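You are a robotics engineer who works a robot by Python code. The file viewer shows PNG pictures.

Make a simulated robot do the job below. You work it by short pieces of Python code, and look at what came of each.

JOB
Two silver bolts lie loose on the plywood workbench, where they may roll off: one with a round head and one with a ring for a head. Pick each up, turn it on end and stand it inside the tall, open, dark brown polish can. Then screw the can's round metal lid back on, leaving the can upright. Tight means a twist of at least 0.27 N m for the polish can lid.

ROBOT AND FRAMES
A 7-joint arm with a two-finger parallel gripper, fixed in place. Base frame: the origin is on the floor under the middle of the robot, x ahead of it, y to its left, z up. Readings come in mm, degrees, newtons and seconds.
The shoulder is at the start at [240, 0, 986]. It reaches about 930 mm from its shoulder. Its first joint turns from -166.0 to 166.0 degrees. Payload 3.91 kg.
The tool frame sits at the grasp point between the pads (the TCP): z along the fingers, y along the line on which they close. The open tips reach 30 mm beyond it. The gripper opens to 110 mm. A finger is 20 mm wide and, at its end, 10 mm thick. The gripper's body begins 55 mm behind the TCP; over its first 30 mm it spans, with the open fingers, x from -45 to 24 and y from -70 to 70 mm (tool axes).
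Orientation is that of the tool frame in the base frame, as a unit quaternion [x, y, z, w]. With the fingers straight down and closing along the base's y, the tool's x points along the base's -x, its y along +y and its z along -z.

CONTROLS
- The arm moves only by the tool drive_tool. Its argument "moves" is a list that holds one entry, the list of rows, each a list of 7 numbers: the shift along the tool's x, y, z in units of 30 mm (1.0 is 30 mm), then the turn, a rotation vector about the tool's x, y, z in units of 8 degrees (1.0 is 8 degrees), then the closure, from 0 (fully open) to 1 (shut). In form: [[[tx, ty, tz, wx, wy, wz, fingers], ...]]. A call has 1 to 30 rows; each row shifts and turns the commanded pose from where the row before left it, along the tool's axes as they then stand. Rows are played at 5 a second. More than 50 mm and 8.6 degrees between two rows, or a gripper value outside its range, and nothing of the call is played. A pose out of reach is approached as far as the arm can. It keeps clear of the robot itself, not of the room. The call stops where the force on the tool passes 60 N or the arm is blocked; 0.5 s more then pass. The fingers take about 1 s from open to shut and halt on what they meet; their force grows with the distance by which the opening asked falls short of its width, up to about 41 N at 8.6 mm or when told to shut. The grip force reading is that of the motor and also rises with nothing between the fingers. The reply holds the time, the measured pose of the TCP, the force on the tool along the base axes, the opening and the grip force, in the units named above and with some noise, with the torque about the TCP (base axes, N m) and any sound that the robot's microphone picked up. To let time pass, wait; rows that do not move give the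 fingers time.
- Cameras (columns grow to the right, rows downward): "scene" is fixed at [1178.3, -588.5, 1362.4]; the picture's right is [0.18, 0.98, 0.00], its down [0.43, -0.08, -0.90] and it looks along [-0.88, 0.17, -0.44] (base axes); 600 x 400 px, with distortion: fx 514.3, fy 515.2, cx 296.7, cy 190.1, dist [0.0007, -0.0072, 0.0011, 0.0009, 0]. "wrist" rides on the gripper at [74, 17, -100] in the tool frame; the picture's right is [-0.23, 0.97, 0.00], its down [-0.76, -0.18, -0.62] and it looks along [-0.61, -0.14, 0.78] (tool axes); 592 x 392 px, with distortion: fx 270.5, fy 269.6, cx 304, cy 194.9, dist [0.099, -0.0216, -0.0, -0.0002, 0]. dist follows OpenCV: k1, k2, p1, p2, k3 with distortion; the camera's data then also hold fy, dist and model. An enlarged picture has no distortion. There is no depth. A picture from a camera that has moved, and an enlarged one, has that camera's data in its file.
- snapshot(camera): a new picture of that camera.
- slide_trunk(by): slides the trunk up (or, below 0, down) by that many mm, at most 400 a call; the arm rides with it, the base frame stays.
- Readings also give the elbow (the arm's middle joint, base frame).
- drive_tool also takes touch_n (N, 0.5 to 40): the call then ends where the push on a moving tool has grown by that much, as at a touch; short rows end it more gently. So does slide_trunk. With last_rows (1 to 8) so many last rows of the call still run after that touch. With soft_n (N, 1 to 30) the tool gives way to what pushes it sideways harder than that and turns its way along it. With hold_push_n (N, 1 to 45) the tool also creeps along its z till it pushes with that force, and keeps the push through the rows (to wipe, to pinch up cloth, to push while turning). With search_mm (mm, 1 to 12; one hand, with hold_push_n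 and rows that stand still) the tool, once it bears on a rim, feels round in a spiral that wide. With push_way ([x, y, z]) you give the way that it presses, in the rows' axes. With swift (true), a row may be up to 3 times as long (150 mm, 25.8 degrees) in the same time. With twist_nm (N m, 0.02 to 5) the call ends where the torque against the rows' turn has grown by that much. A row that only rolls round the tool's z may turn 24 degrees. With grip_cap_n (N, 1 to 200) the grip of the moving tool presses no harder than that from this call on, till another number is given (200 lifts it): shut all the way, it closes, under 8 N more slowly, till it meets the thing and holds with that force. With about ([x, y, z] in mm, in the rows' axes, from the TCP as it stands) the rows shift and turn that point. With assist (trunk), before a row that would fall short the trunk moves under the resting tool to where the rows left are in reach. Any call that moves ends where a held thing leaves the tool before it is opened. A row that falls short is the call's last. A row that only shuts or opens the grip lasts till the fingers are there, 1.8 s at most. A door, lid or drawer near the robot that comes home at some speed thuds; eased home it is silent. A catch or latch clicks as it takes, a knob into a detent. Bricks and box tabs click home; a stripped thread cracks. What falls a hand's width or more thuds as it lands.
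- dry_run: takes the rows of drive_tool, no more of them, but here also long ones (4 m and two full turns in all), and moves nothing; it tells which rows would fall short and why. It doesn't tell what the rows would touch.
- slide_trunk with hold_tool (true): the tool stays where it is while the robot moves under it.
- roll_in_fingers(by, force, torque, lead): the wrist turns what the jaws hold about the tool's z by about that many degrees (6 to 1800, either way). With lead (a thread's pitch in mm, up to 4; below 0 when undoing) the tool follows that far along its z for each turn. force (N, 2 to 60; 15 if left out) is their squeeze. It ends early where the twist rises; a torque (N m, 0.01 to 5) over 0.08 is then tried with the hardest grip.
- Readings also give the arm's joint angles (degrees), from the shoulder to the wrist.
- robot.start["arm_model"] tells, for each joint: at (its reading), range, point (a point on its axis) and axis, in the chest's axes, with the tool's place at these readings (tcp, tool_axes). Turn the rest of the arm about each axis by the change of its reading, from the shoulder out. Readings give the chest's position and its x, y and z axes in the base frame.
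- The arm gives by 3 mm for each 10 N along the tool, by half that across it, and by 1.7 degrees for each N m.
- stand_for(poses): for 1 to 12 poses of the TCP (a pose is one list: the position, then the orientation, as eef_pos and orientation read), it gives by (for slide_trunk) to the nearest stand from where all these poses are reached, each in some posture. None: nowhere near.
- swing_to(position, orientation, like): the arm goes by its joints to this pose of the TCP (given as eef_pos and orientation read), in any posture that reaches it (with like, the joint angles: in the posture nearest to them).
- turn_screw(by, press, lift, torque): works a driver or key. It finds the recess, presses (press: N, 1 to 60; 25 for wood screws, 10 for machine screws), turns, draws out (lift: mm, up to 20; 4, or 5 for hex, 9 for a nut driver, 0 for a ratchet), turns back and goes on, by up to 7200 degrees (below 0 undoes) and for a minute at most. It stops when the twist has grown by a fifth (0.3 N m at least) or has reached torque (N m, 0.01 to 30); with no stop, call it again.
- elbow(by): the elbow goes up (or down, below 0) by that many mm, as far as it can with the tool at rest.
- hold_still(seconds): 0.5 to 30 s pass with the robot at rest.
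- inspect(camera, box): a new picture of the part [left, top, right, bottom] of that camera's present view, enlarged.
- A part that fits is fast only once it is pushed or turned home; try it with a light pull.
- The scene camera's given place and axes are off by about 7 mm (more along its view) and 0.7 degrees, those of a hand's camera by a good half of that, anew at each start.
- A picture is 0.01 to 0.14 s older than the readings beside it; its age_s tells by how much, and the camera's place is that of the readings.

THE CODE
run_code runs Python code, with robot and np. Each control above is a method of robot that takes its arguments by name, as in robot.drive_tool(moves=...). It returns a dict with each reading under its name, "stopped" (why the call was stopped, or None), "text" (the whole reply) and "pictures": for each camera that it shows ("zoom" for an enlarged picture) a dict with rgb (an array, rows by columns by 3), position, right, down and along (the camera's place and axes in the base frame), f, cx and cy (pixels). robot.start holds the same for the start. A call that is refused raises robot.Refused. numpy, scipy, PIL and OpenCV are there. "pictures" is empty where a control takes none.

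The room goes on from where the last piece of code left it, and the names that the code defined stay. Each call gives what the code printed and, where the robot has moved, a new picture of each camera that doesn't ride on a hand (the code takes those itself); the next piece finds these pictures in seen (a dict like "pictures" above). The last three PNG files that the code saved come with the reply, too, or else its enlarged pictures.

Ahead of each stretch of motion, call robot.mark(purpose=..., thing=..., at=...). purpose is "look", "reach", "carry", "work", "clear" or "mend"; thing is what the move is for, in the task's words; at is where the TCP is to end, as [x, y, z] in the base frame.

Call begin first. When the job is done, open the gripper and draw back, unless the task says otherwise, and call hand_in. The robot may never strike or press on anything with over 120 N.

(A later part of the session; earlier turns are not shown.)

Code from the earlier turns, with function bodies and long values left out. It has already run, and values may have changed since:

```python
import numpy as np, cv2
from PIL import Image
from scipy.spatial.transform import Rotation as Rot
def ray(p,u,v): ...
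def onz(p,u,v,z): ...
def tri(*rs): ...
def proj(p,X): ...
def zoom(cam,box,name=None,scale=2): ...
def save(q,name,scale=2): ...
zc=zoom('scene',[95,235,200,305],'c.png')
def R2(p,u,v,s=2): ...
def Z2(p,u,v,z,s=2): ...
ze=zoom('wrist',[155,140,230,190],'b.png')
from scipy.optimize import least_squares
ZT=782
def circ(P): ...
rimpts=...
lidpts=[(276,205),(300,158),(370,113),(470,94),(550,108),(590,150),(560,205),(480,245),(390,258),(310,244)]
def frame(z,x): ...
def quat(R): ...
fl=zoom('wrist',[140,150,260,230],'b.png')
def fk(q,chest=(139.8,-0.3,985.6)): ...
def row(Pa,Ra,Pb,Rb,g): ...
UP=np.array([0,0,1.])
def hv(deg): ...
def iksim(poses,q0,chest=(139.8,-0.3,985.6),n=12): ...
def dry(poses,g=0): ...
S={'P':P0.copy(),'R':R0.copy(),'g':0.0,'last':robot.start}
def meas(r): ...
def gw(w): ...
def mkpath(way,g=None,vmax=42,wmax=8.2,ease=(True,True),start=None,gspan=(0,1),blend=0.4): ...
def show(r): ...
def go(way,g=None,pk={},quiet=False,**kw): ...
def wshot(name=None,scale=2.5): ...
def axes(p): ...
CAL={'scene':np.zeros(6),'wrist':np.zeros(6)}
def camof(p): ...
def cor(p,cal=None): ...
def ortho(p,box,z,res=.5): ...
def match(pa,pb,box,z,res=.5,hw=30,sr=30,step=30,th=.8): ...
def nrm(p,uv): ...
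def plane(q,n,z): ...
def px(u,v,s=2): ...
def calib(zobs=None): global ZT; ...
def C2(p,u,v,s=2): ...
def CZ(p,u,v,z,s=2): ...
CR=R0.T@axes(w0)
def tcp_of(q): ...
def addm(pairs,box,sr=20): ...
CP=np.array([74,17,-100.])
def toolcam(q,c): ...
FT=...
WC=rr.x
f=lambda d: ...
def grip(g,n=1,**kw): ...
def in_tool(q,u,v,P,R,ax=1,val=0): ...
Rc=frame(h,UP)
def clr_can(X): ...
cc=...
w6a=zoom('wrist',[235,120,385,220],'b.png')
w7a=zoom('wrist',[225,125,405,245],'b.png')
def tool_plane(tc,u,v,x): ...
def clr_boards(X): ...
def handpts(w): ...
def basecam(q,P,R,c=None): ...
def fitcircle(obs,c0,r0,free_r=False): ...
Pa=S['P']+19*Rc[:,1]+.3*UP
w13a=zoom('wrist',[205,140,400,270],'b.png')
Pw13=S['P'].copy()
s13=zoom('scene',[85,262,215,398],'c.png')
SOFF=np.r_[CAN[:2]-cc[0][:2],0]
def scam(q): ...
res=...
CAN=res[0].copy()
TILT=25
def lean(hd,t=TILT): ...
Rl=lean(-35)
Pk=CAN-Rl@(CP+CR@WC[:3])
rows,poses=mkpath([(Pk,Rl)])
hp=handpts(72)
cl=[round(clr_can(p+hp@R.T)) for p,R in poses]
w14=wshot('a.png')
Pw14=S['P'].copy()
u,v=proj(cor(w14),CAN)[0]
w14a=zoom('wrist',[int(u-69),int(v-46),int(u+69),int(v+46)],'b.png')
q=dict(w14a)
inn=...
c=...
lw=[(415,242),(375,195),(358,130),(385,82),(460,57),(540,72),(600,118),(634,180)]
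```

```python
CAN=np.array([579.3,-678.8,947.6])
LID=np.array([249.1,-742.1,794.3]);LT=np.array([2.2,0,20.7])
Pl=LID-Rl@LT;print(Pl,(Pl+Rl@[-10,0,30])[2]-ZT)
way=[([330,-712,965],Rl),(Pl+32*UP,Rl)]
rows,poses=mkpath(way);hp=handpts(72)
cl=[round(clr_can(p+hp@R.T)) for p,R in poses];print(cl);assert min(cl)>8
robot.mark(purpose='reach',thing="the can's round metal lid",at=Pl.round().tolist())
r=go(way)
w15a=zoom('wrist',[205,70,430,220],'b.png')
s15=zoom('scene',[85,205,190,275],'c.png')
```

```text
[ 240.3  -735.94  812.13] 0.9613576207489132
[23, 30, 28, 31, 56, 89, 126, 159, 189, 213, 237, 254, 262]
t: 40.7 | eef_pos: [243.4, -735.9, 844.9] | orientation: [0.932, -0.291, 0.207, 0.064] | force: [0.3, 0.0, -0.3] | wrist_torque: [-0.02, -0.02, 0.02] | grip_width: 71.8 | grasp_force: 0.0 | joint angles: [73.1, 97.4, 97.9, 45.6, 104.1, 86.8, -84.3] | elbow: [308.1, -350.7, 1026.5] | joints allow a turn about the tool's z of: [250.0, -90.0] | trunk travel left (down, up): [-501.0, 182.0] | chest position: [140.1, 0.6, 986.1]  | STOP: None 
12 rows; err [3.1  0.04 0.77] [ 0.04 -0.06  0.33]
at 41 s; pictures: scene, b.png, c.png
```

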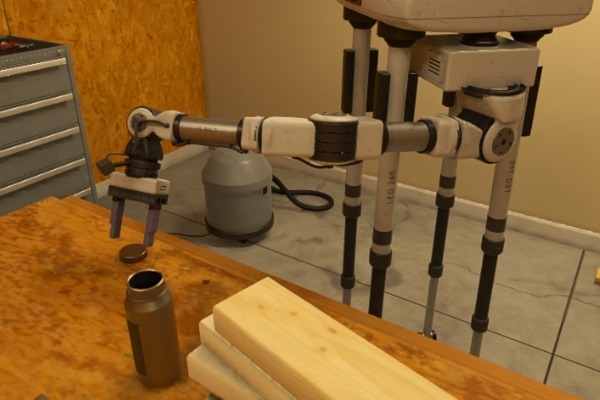

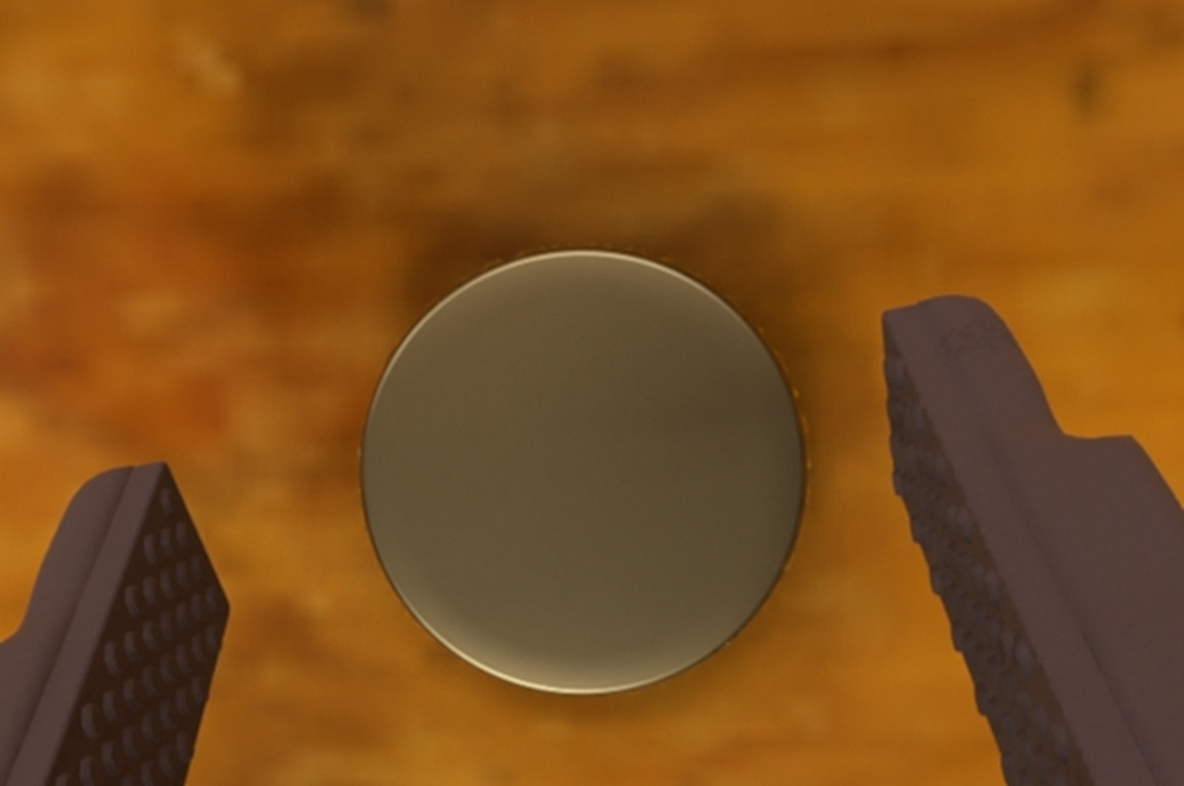

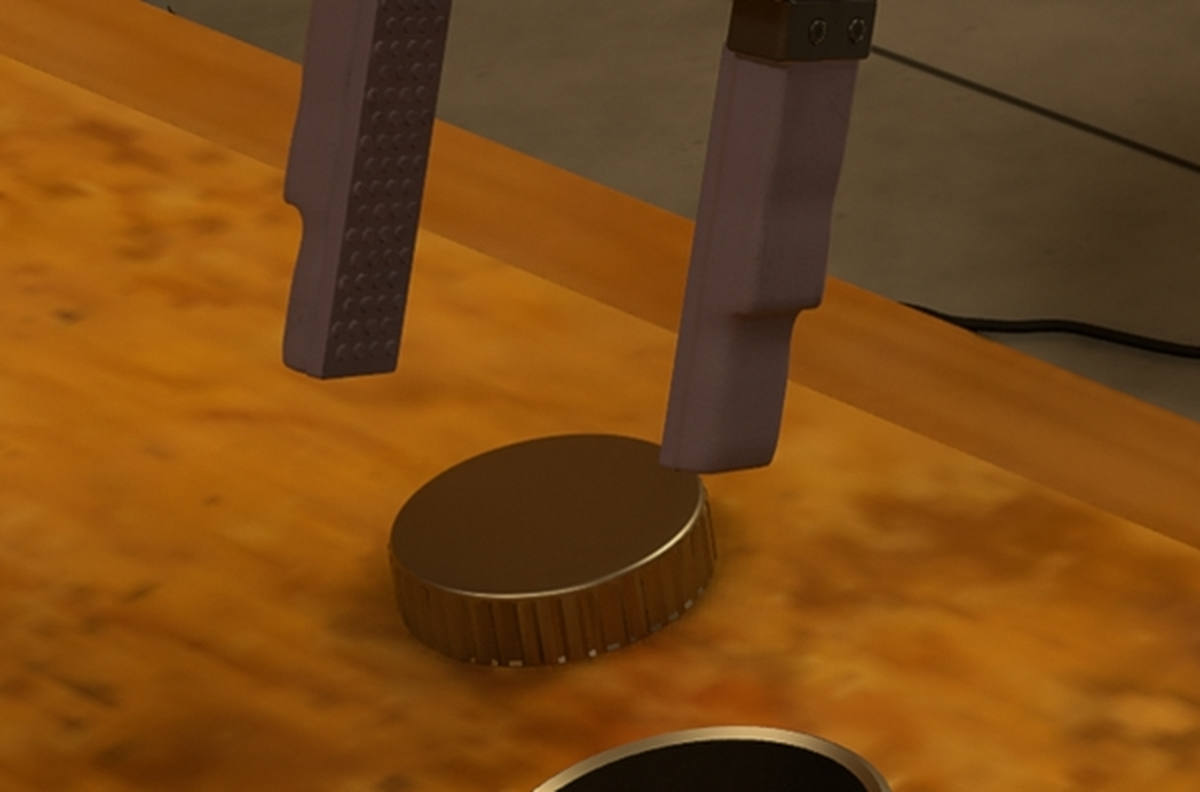

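```python
FT2=FT+[(w15a,[10,-35.9,30],px(163,461)),(w15a,[-10,-35.9,30],px(231,606)),(w15a,[10,35.9,30],px(882,311)),(w7a,[10,-20.1,30],px(258,183)),(w7a,[10,20.1,30],px(766,76)),(w6a,[10,-3.2,30],px(469,208)),(w6a,[10,3.2,30],px(584,184))]
def f(x):
    c=x[:6];out=[]
    for q,X,uv in FT2:
        X=np.array(X,float);X[1]+=np.sign(X[1])*x[6];X[0]+=np.sign(X[0])*x[7]
        out+=list((proj(toolcam(q,c),X)[0]-uv)*150/q['f']/.15)
    return np.r_[out,(c[3:]-[-.2,.18,-.1])/.15,x[6:]/1]
rr=least_squares(f,np.r_[WC,0,0]);print(rr.x,np.abs(rr.fun).max());WC=rr.x[:6]
lp=[(362,470),(385,370),(460,286),(580,250),(690,277),(770,350),(804,460),(780,575),(700,660),(585,694),(470,664),(390,582)]
print(tcp_of(w15a)[0],S['P'])
Rm=meas(S['last'])[1]
print(circ([Z2(basecam(w15a,S['P']+[0,0,.6],Rm),u,v,794.0) for u,v in lp]))
print('can',circ([Z2(basecam(w14a,Pw14+[0,0,.6],Rm),u,v,947.6) for u,v in inn]))
```

```text
[-0.96 -3.1  -0.21 -0.21  0.13 -0.01  0.91 -0.26] 1.0996073851376078
[ 240.74 -734.67  845.9 ] [ 240.3  -735.94  844.13]
(array([ 245.3 , -742.66,   26.74]), np.float64(0.1498268027676275))
can (array([ 578.51, -679.38,   21.74]), np.float64(0.37146643128696866))
at 41 s; pictures: none, as the robot has not moved
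```

```python
Pl=np.array([245.8,-742.6,793.7])-Rl@LT
r=go([(Pl,Rl)],g=gw(66),pk=dict(vmax=5,ease=(False,True)),touch_n=2.5)
w16p=zoom('wrist',[205,90,430,240])
r=grip(1.0)
w16a=zoom('wrist',[205,90,430,240],'b.png')
s16=zoom('scene',[85,215,190,285],'c.png')
```

```text
t: 42.9 | eef_pos: [239.3, -735.9, 812.1] | orientation: [0.932, -0.291, 0.207, 0.064] | force: [-0.3, -0.6, -0.9] | wrist_torque: [0.01, -0.01, -0.03] | grip_width: 65.6 | grasp_force: 0.1 | joint angles: [73.4, 94.9, 99.0, 46.1, 105.2, 84.7, -85.9] | elbow: [308.1, -354.7, 1012.4] | joints allow a turn about the tool's z of: [250.0, -90.0] | trunk travel left (down, up): [-501.0, 182.0] | chest position: [140.1, 0.6, 986.1]  | STOP: None 
8 rows; err [2.3  0.54 0.57] [ 0.04 -0.06  0.33]
t: 44.2 | eef_pos: [239.4, -735.9, 812.0] | orientation: [0.932, -0.291, 0.207, 0.064] | force: [-0.3, 0.2, 0.8] | mean force: [-0.13, -0.01, -0.14] | wrist_torque: [0.02, 0.0, 0.0] | grip_width: 52.5 | grasp_force: 41.1 | joint angles: [73.4, 94.9, 99.0, 46.1, 105.2, 84.7, -85.9] | elbow: [308.1, -354.7, 1012.4] | joints allow a turn about the tool's z of: [250.0, -90.0] | trunk travel left (down, up): [-501.0, 182.0] | chest position: [140.1, 0.6, 986.1]  | STOP: None
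at 44 s; pictures: scene, b.png, c.png
```

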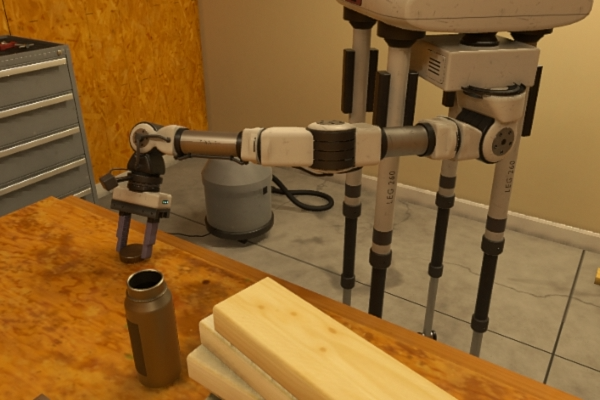

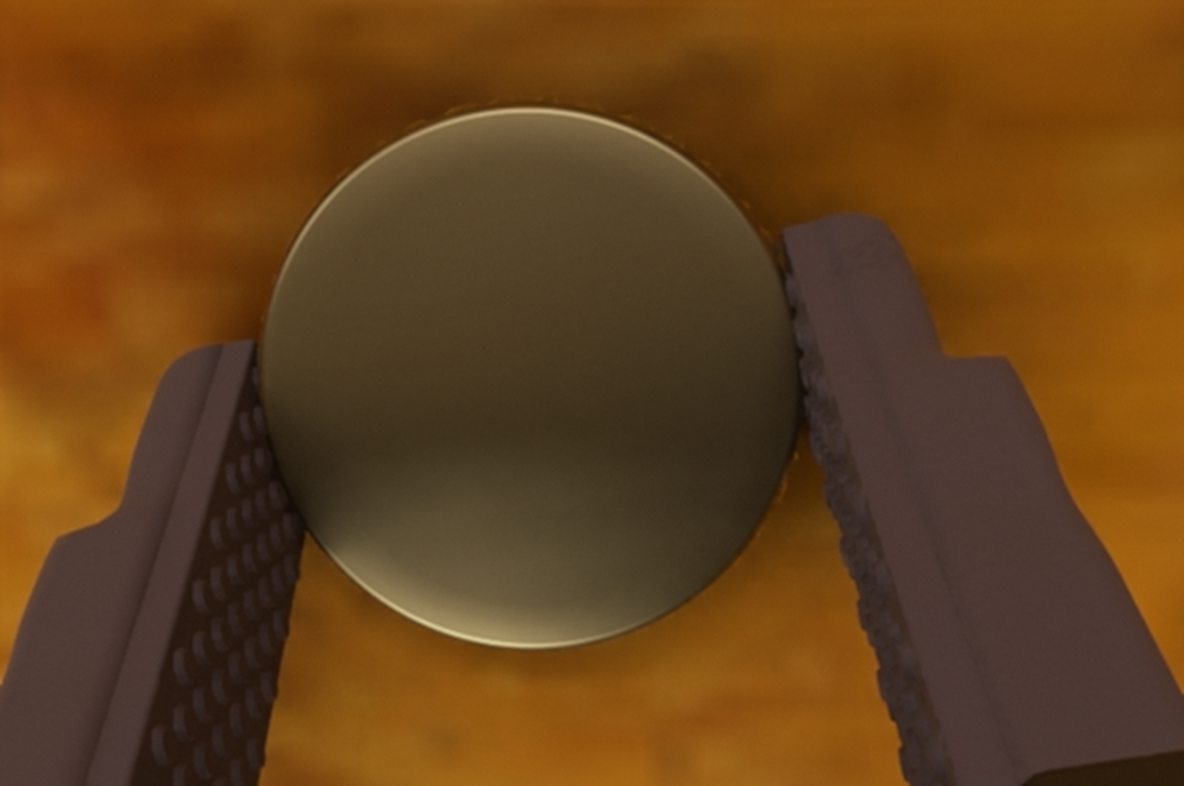

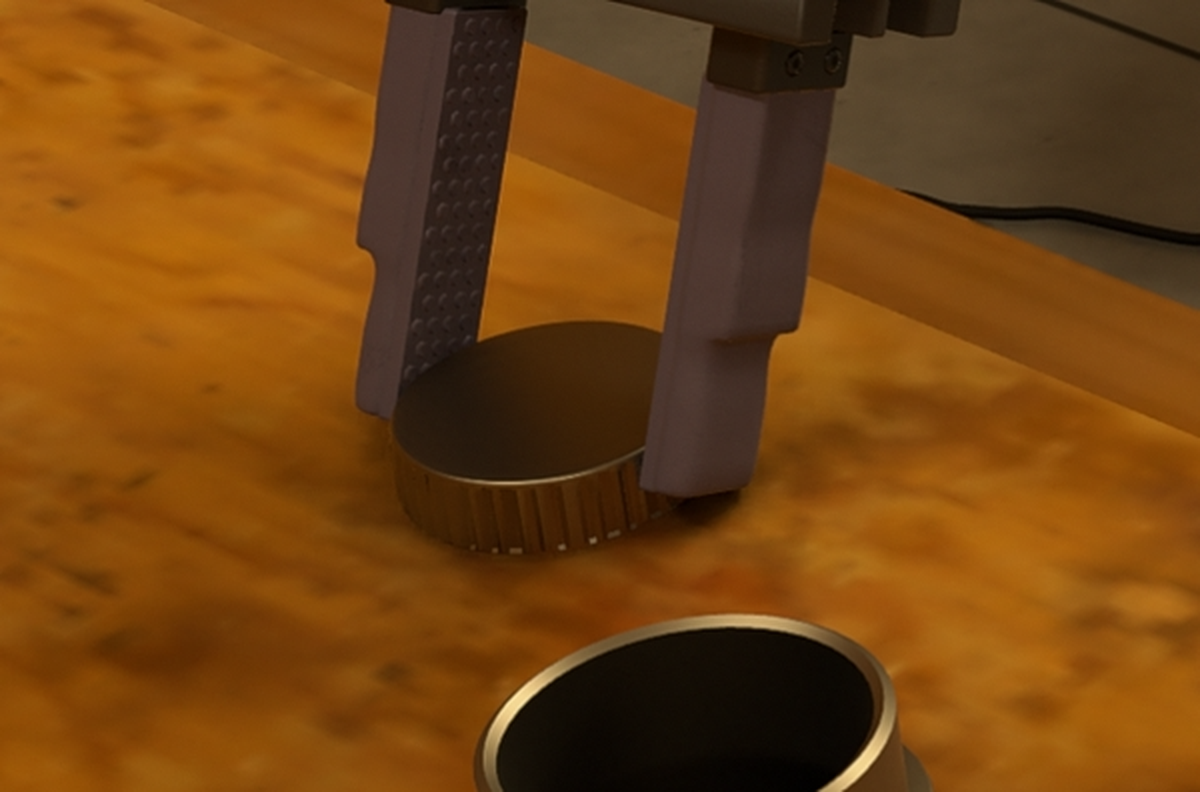

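```python
lp16=[(262,375),(290,255),(380,154),(525,106),(660,139),(750,220),(800,360),(775,495),(680,607),(535,651),(400,615),(310,530)]
c=basecam(w16a,np.zeros(3),Rl)
for z in (-17,-18,-19):print(z,circ([Z2(c,u,v,z) for u,v in lp16]))
k=circ([Z2(c,u,v,-18) for u,v in lp16])[0];LT=Rl.T@np.array([k[0],k[1],-18]);print('LT',LT)
HD0=-8
robot.mark(purpose='carry',thing="the can's round metal lid",at=(CAN+5*UP-lean(HD0)@LT).round().tolist())
r=robot.slide_trunk(by=165);show(r);S['last']=r
S['P']=S['P']+165*UP;print(S['P'])
w17a=zoom('wrist',[205,90,430,240],'b.png')
def lidpose(hd,ztop,c=None):
    c=CAN if c is None else c
    R=lean(hd);return np.array([c[0],c[1],ztop])-R@LT,R
for a0,a1 in ((-8,-118),(-4,-122),(0,-126)):
    print(a0,a1,dry([(S['P'],S['R']),lidpose(a0,975)]+[lidpose(a,952) for a in np.linspace(a0,a1,15)],1))
```

```text
-17 (array([ 9.32, -6.67, 26.56]), np.float64(0.21199104336993813))
-18 (array([ 9.29, -6.51, 26.75]), np.float64(0.21352222228097517))
-19 (array([ 9.27, -6.34, 26.94]), np.float64(0.2150533994768864))
LT [ 2.68 -0.   21.11]
t: 46.7 | eef_pos: [238.5, -736.3, 975.7] | orientation: [0.932, -0.291, 0.207, 0.064] | force: [0.8, -0.1, -0.4] | wrist_torque: [0.01, -0.03, -0.01] | grip_width: 52.5 | grasp_force: 41.2 | joint angles: [73.3, 94.9, 98.6, 46.2, 105.6, 85.0, -85.9] | elbow: [309.0, -353.6, 1176.1] | trunk travel left (down, up): [-666.0, 17.0] | chest position: [139.9, -0.4, 1147.6]  | STOP: None 
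[ 237.   -736.44  976.53]
-8 -118 every row is in reach
-4 -122 every row is in reach
0 -126 every row is in reach
at 47 s; pictures: scene, b.png
```

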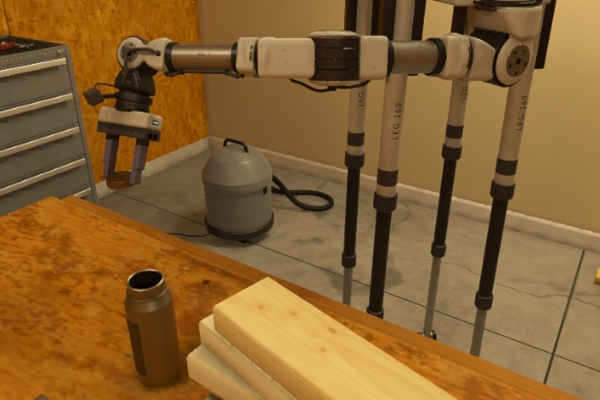

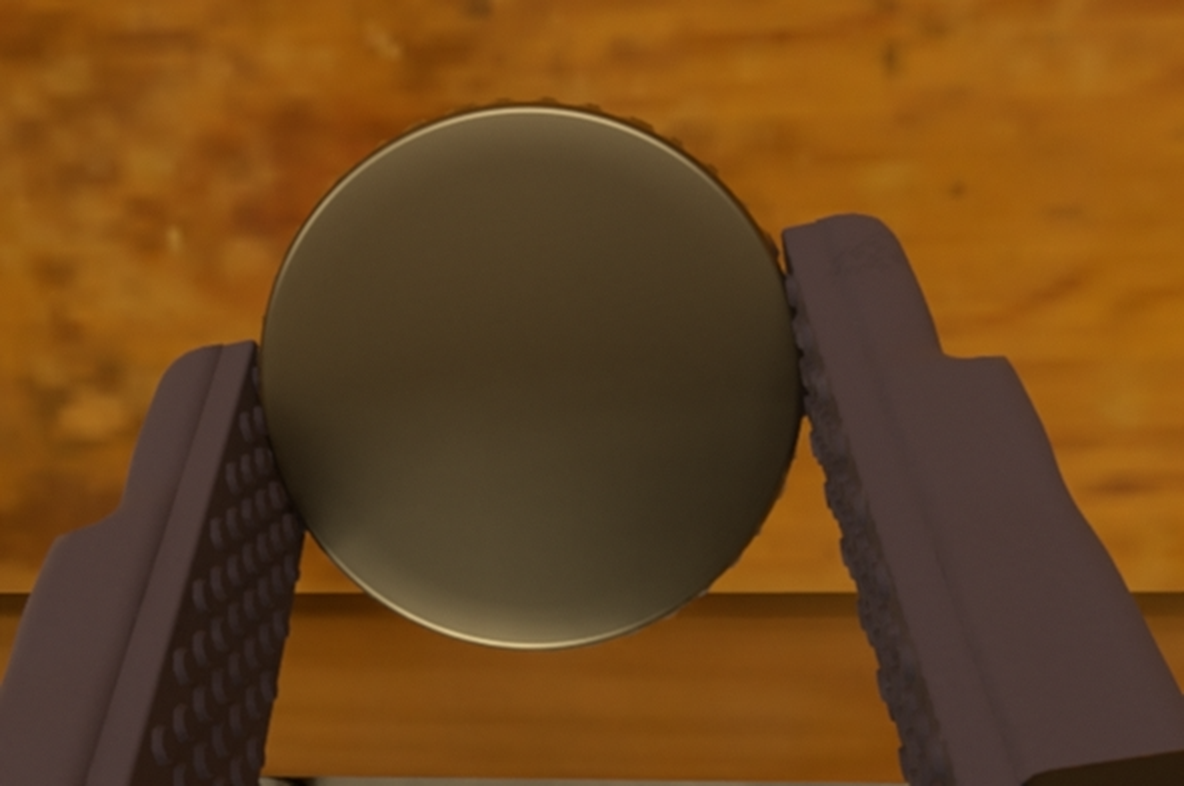

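```python
CANc=np.array([578.7,-679.4,947.6])
Ph,Rh=lidpose(HD0,970,CANc)
r=go([([500,-692,1003],lean(-14)),(Ph,Rh)])
w18=wshot('a.png');w18a=zoom('wrist',[205,90,430,240],'b.png')
s18=zoom('scene',[95,240,200,310],'c.png')
print(tcp_of(w18)[0],S['P'])
```

```text
t: 49.1 | eef_pos: [570.3, -676.0, 986.4] | orientation: [0.974, -0.066, 0.218, 0.015] | force: [-0.5, -0.7, 0.1] | wrist_torque: [-0.01, 0.0, 0.0] | grip_width: 52.5 | grasp_force: 41.6 | joint angles: [52.9, 95.0, 99.4, 34.5, 104.3, 84.4, -80.6] | elbow: [430.1, -306.7, 1174.6] | joints allow a turn about the tool's z of: [250.0, -90.0] | trunk travel left (down, up): [-666.0, 17.0] | chest position: [139.8, -0.2, 1147.7]  | STOP: None 
10 rows; err [ 2.84  1.82 -1.6 ] [-0.06 -0.23  0.24]
[ 569.25 -676.09  987.52] [ 567.46 -677.82  988.  ]
at 49 s; pictures: scene, a.png, b.png, c.png
```

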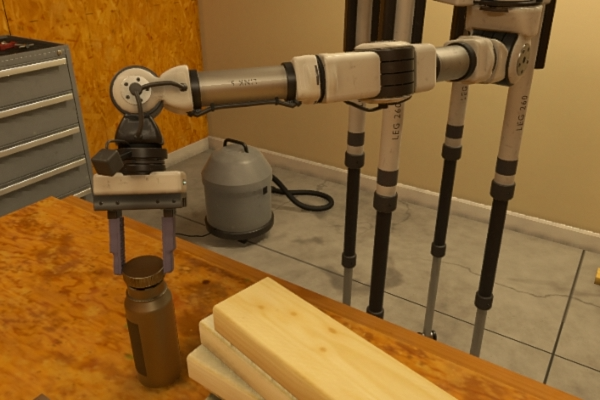

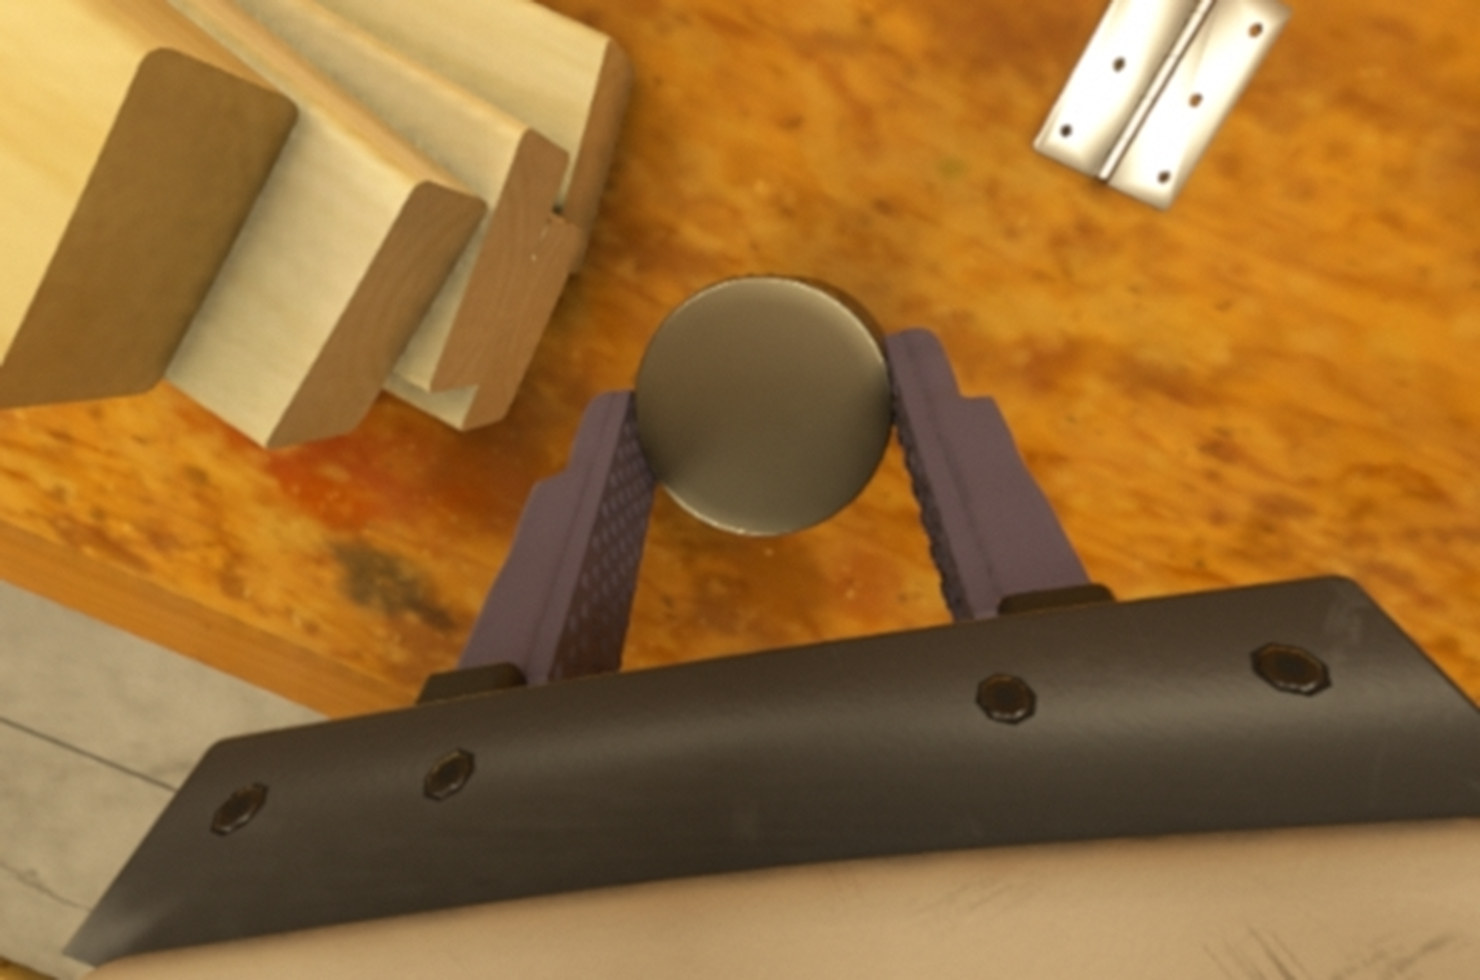

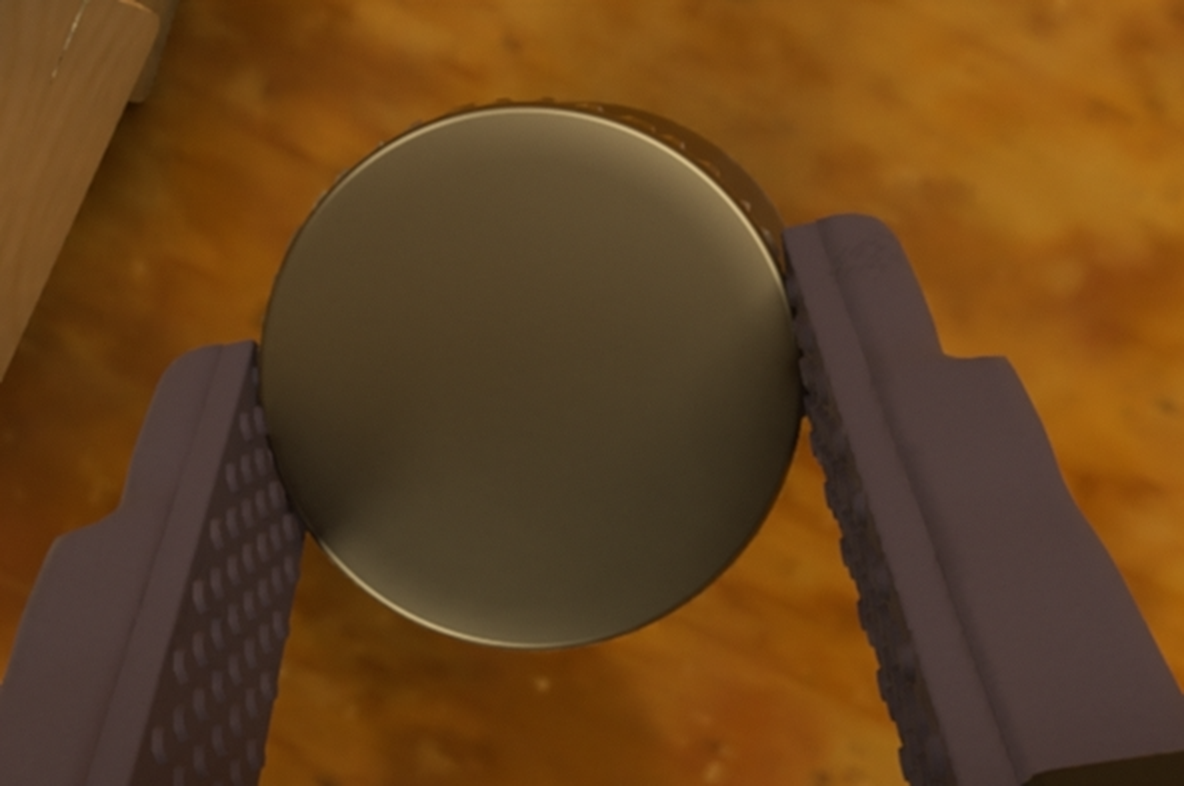

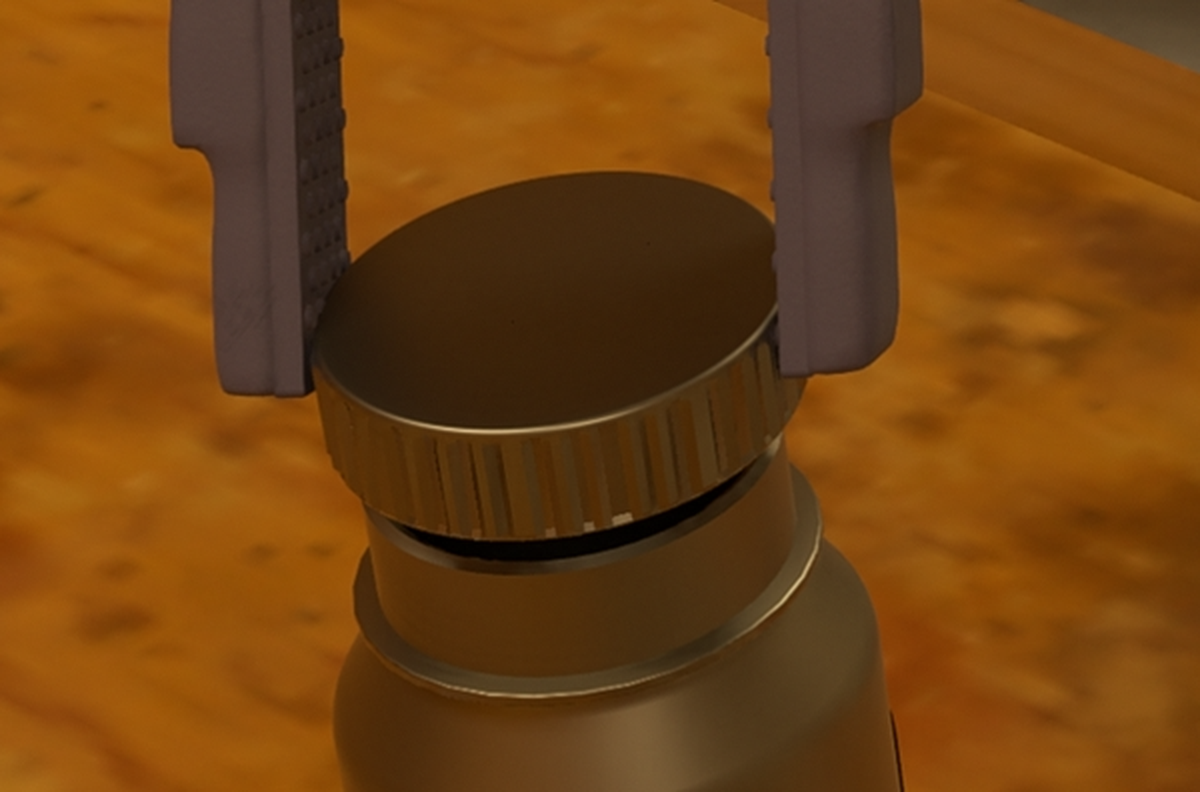

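```python
lt18=[(313,345),(330,290),(380,240),(470,194),(600,170),(700,183),(760,216),(750,341),(680,388),(580,421),(480,430),(400,419),(335,385)]
col18=[(355,605),(385,660),(450,689),(530,697),(640,681),(740,636),(800,580),(821,525)]
for z in (968,969,970):print(z,circ([Z2(scam(s18),u,v,z) for u,v in lt18]))
print('collar',circ([Z2(scam(s18),u,v,932.6) for u,v in col18]))
print('tilt',fitcircle([(scam(s18),lt18)],[580,-679,969],26.6))
def relpose(qa,Pa,Ra,qb,Pb,Rb,box=(380,800,-900,-450)):
    ca,cb=basecam(qa,Pa,Ra),basecam(qb,Pb,Rb)
    keep=CAL['wrist'];CAL['wrist']=np.zeros(6);m=match(ca,cb,box,ZT,sr=16,th=.85);CAL['wrist']=keep
    med=np.median(m[:,4:],0);m=m[np.linalg.norm(m[:,4:]-med,axis=1)<2]
    X=plane(ca,nrm(qa,m[:,:2]),ZT);nb=nrm(qb,m[:,2:4])
    def f(x):
        c=basecam(qb,Pb+x[:3],Rot.from_rotvec(np.radians(x[3:])).as_matrix()@Rb)
        return np.r_[(plane(c,nb,ZT)-X)[:,:2].ravel()/.5,x[3:]/.1]
    r=least_squares(f,np.zeros(6),loss='soft_l1');print(len(m),'matches',r.x,r.fun.std())
    return Pb+r.x[:3],Rot.from_rotvec(np.radians(r.x[3:])).as_matrix()@Rb
R14=tcp_of(w14)[1];P14=Pw14+[.3,1.2,.6]
can14=circ([Z2(basecam(w14a,P14,R14),u,v,947.6) for u,v in inn])[0];print('can',can14)
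P18,R18=relpose(w14,P14,R14,w18,S['P'],tcp_of(w18)[1]);print('lid',P18+R18@LT)
```

```text
968 (array([ 577.26, -679.89,   26.61]), np.float64(0.26270192587483976))
969 (array([ 578.79, -679.66,   26.55]), np.float64(0.2620281944548779))
970 (array([ 580.32, -679.44,   26.48]), np.float64(0.26135446301896437))
collar (array([ 579.46, -680.15,   26.99]), np.float64(0.22763336978073667))
tilt (array([ 578.31, -679.72,  968.69]), array([-0.1 ,  0.18]), np.float64(26.598376772311195), np.float64(0.26159694501816233))
can [ 578.62 -678.2    21.74]
105 matches [ 2.16  2.13  0.19 -0.05  0.04  0.04] 0.5014464374923467
lid [ 580.92 -677.23  970.22]
at 49 s; pictures: none, as the robot has not moved
```

```python
sh14=circ([Z2(basecam(w14a,P14,R14),u,v,917) for u,v in [(194,420),(580,26),(948,400),(215,295),(400,74),(780,80),(905,230),(240,590),(350,717),(850,660)]]);print(sh14)
w18b=zoom('wrist',[275,92,374,158])
im=cv2.resize(w18b['rgb'],None,fx=2,fy=2,interpolation=cv2.INTER_CUBIC);im=(255*(im/255.)**.7).astype(np.uint8)
c=basecam(w18b,P18,R18);t=np.radians(np.arange(0,360,6))
for u,v in proj(c,np.c_[sh14[0][0]+sh14[0][2]*np.cos(t),sh14[0][1]+sh14[0][2]*np.sin(t),917+0*t]): cv2.circle(im,(int(u*2+1),int(v*2+1)),2,(0,255,255),-1)
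Image.fromarray(im).save('a.png');print('px per mm',2*w18b['f']/(c['position'][2]-917))
```

```text
(array([ 578.98, -678.55,   31.42]), np.float64(0.3596633853336364))
px per mm 16.890618722494334
at 49 s; pictures: a.png
```

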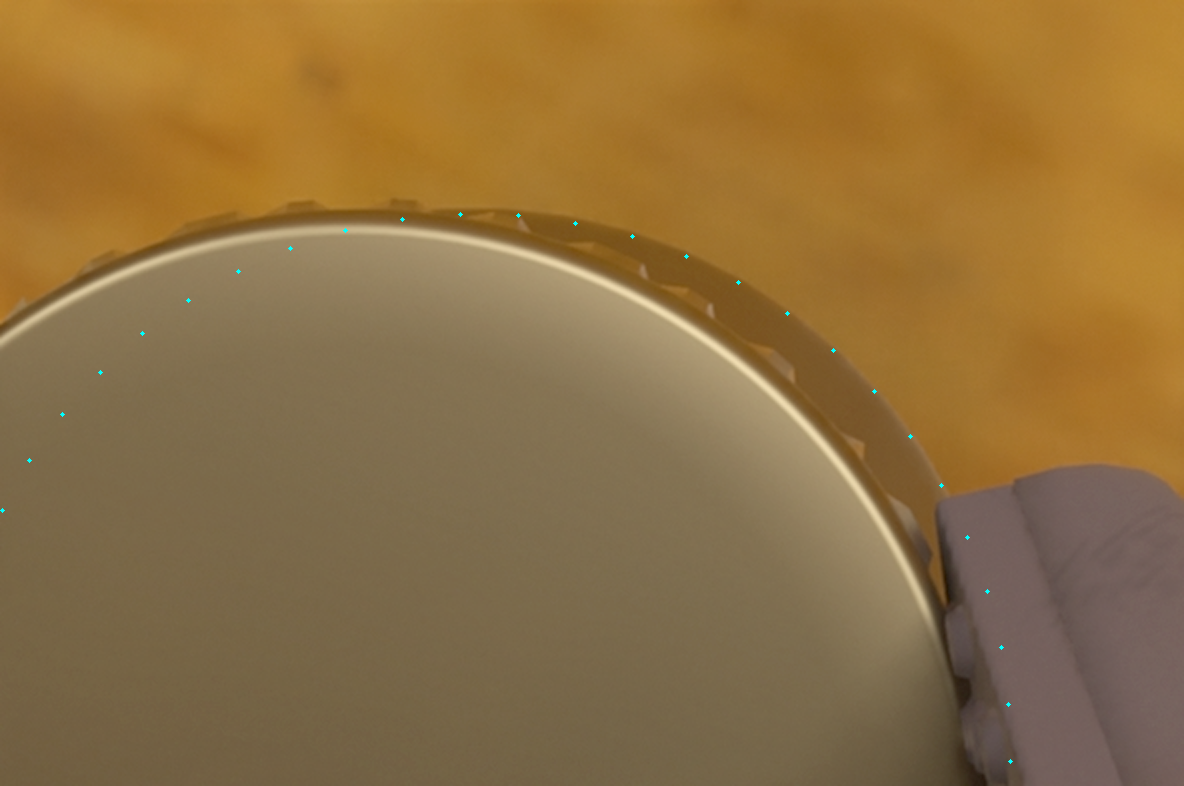

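```python
CANc=np.array([577.2,-680.4,947.6])
r=go([lidpose(HD0,966,CANc),lidpose(HD0,948,CANc)],pk=dict(vmax=1.8,ease=(False,False)),touch_n=3)
print('lid',meas(r)[0]+meas(r)[1]@LT)
w19a=zoom('wrist',[205,90,430,240],'b.png')
s19=zoom('scene',[95,250,200,320],'c.png')
```

```text
t: 52.2 | eef_pos: [568.0, -677.0, 970.9] | orientation: [0.974, -0.066, 0.217, 0.014] | force: [-0.2, 0.0, 0.7] | wrist_torque: [0.0, -0.02, 0.02] | grip_width: 52.5 | grasp_force: 41.0 | joint angles: [52.8, 93.8, 99.8, 35.1, 104.8, 83.4, -81.6] | elbow: [430.0, -306.9, 1164.8] | joints allow a turn about the tool's z of: [250.0, -90.0] | trunk travel left (down, up): [-664.0, 19.0] | chest position: [139.7, -0.3, 1147.7]  | STOP: stopped in row 13: the force on the tool changed by as much as was asked; the commanded pose now lies on the row's line, as far along as the tool got 
stopped in row 13: the force on the tool changed by as much as was asked; the commanded pose now lies on the row's line, as far along as the tool got
13 rows; err [2.04 1.82 4.9 ] [ 0.06 -0.12  0.26]
lid [ 579.28 -678.51  952.92]
at 52 s; pictures: scene, b.png, c.png
```

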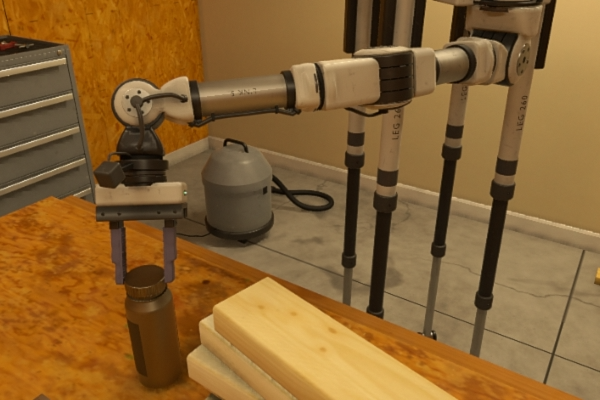

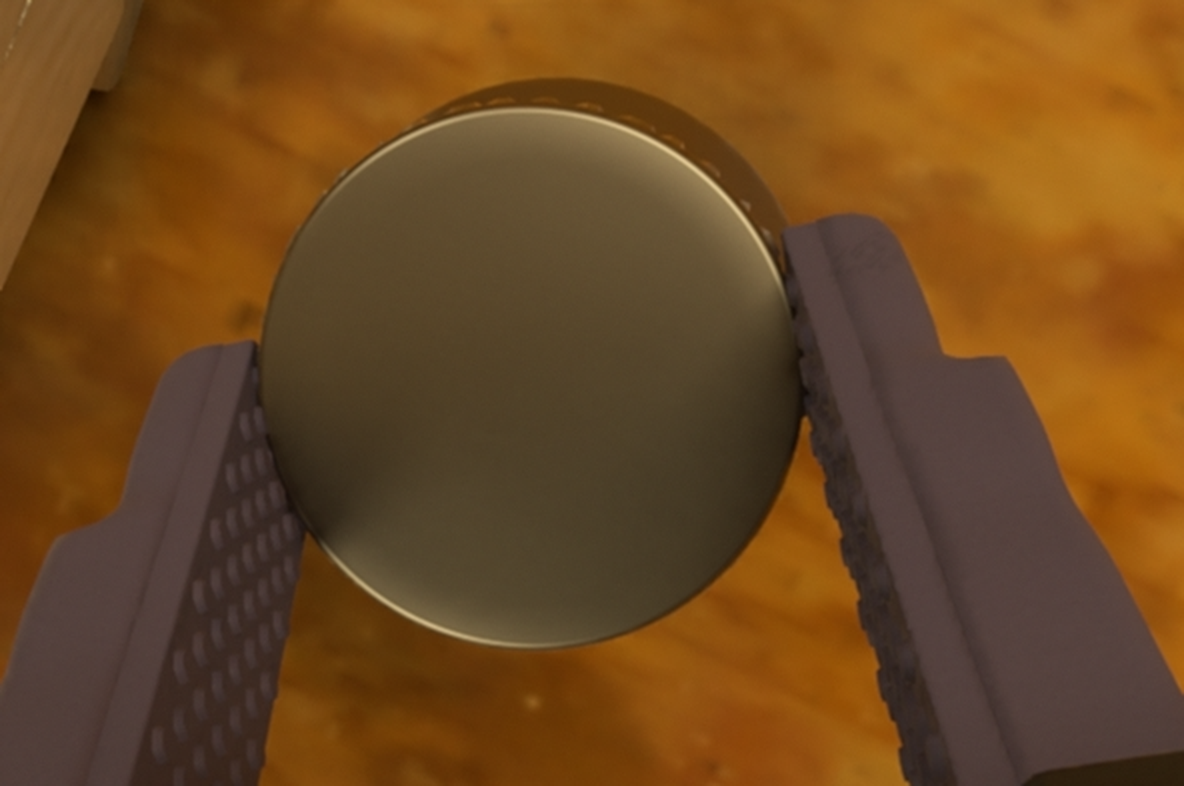

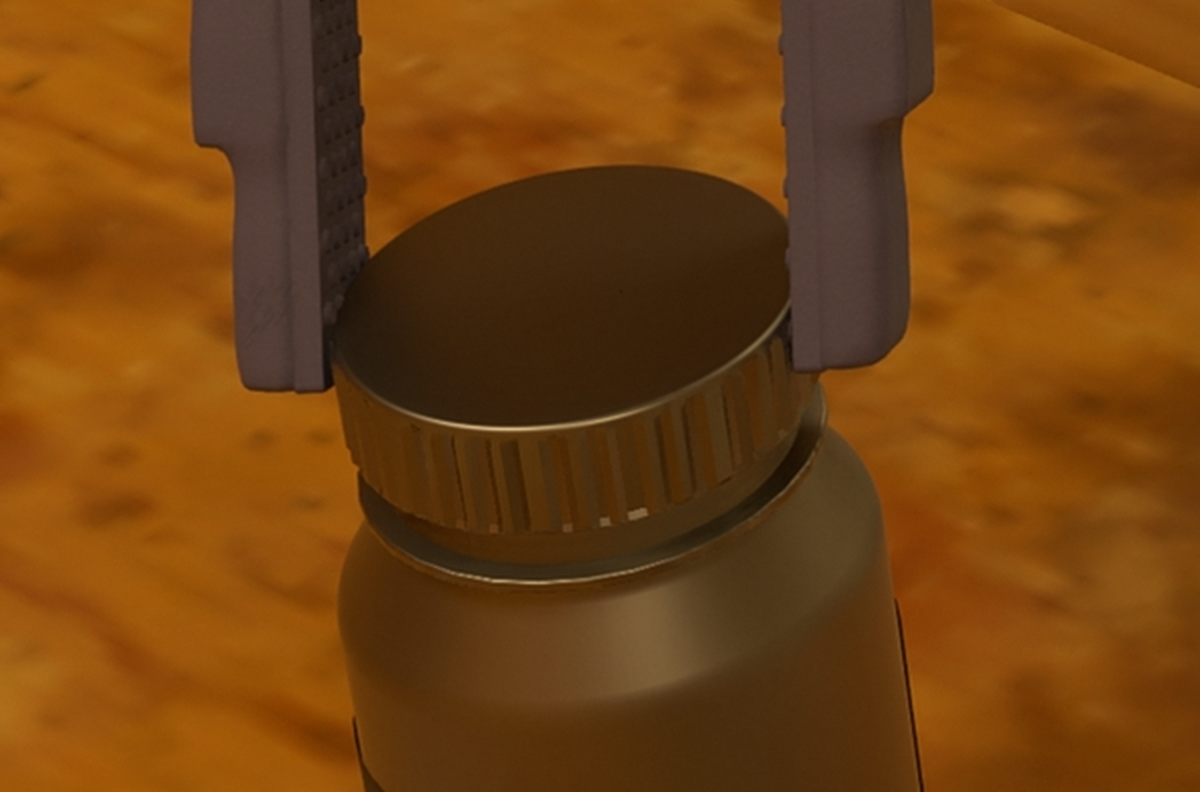

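```python
L={'hd':HD0,'z':953.3,'c':CANc[:2].copy()}
S['P'],S['R']=lidpose(L['hd'],L['z'],L['c'])
def play(steps,**kw):
    # steps: (heading, lid-top z, centre xy, closure)
    poses=[(S['P'],S['R'])]+[lidpose(a,z,c) for a,z,c,g_ in steps]
    rows=[row(*a,*b,s[3]) for a,b,s in zip(poses[:-1],poses[1:],steps)]
    d=robot.dry_run(moves=[rows])['text'];assert 'every row' in d,d
    r=robot.drive_tool(moves=[rows],**kw);S['last']=r;show(r)
    p,R=meas(r);hd=np.degrees(np.arctan2(R[1,1],R[0,1]))+90
    hd=(hd+180)%360-180
    if r['stopped']:
        H=np.array([L['hd']]+[s[0] for s in steps]);Z=np.array([L['z']]+[s[1] for s in steps]);C=np.array([L['c']]+[s[2] for s in steps])
        a=hd-.25;L.update(hd=a,z=np.interp(-a,-H,Z),c=np.array([np.interp(-a,-H,C[:,k]) for k in(0,1)]))
    else: L.update(hd=steps[-1][0],z=steps[-1][1],c=np.array(steps[-1][2]))
    S['P'],S['R']=lidpose(L['hd'],L['z'],L['c']);S['g']=steps[-1][3]
    F=np.array(r.get('mean force',r['force']));T=np.array(r['wrist_torque'])-np.cross(R@LT/1000,F)
    print('hd',round(hd,1),'lid',p+R@LT,'torque at lid',T,L)
    return r
def prof(total,wmax=8.2):
    n=1
    while True:
        w=np.ones(n)
        for k,e in enumerate((.35,.7)):
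            if k<n:w[k]=min(w[k],e);w[-1-k]=min(w[-1-k],e)
        if w.sum()*wmax>=abs(total):return np.cumsum(w)/w.sum()
        n+=1
HD1=-118
robot.mark(purpose='work',thing="the can's round metal lid",at=lidpose(HD1,952,CANc)[0].round().tolist())
s=prof(110)
steps=[(HD0,L['z']-1.5,L['c'],1)]+[(HD0+(HD1-HD0)*t,L['z']-1.5-1.0*t,L['c'],1) for t in s]
r=play(steps,twist_nm=.25)
w20a=zoom('wrist',[205,90,430,240],'b.png')
s20=zoom('scene',[95,250,200,320],'c.png');s20b=zoom('scene',[85,262,215,398],'a.png')
```

```text
t: 55.9 | eef_pos: [584.4, -668.9, 971.8] | orientation: [-0.503, 0.836, -0.112, -0.188] | force: [-0.7, 0.9, 6.0] | wrist_torque: [0.08, 0.04, 0.01] | grip_width: 52.5 | grasp_force: 40.9 | joint angles: [38.9, 88.1, 82.1, 36.4, 79.8, 74.8, 44.9] | elbow: [496.6, -252.2, 1139.1] | joints allow a turn about the tool's z of: [120.0, -220.0] | trunk travel left (down, up): [-664.0, 19.0] | chest position: [139.4, -0.1, 1147.8]  | STOP: None 
hd -118.0 lid [ 579.01 -678.99  953.86] torque at lid [ 0.12 -0.    0.02] {'hd': np.float64(-118.0), 'z': np.float64(950.8), 'c': array([ 577.2, -680.4])}
at 56 s; pictures: scene, b.png, c.png, a.png
```

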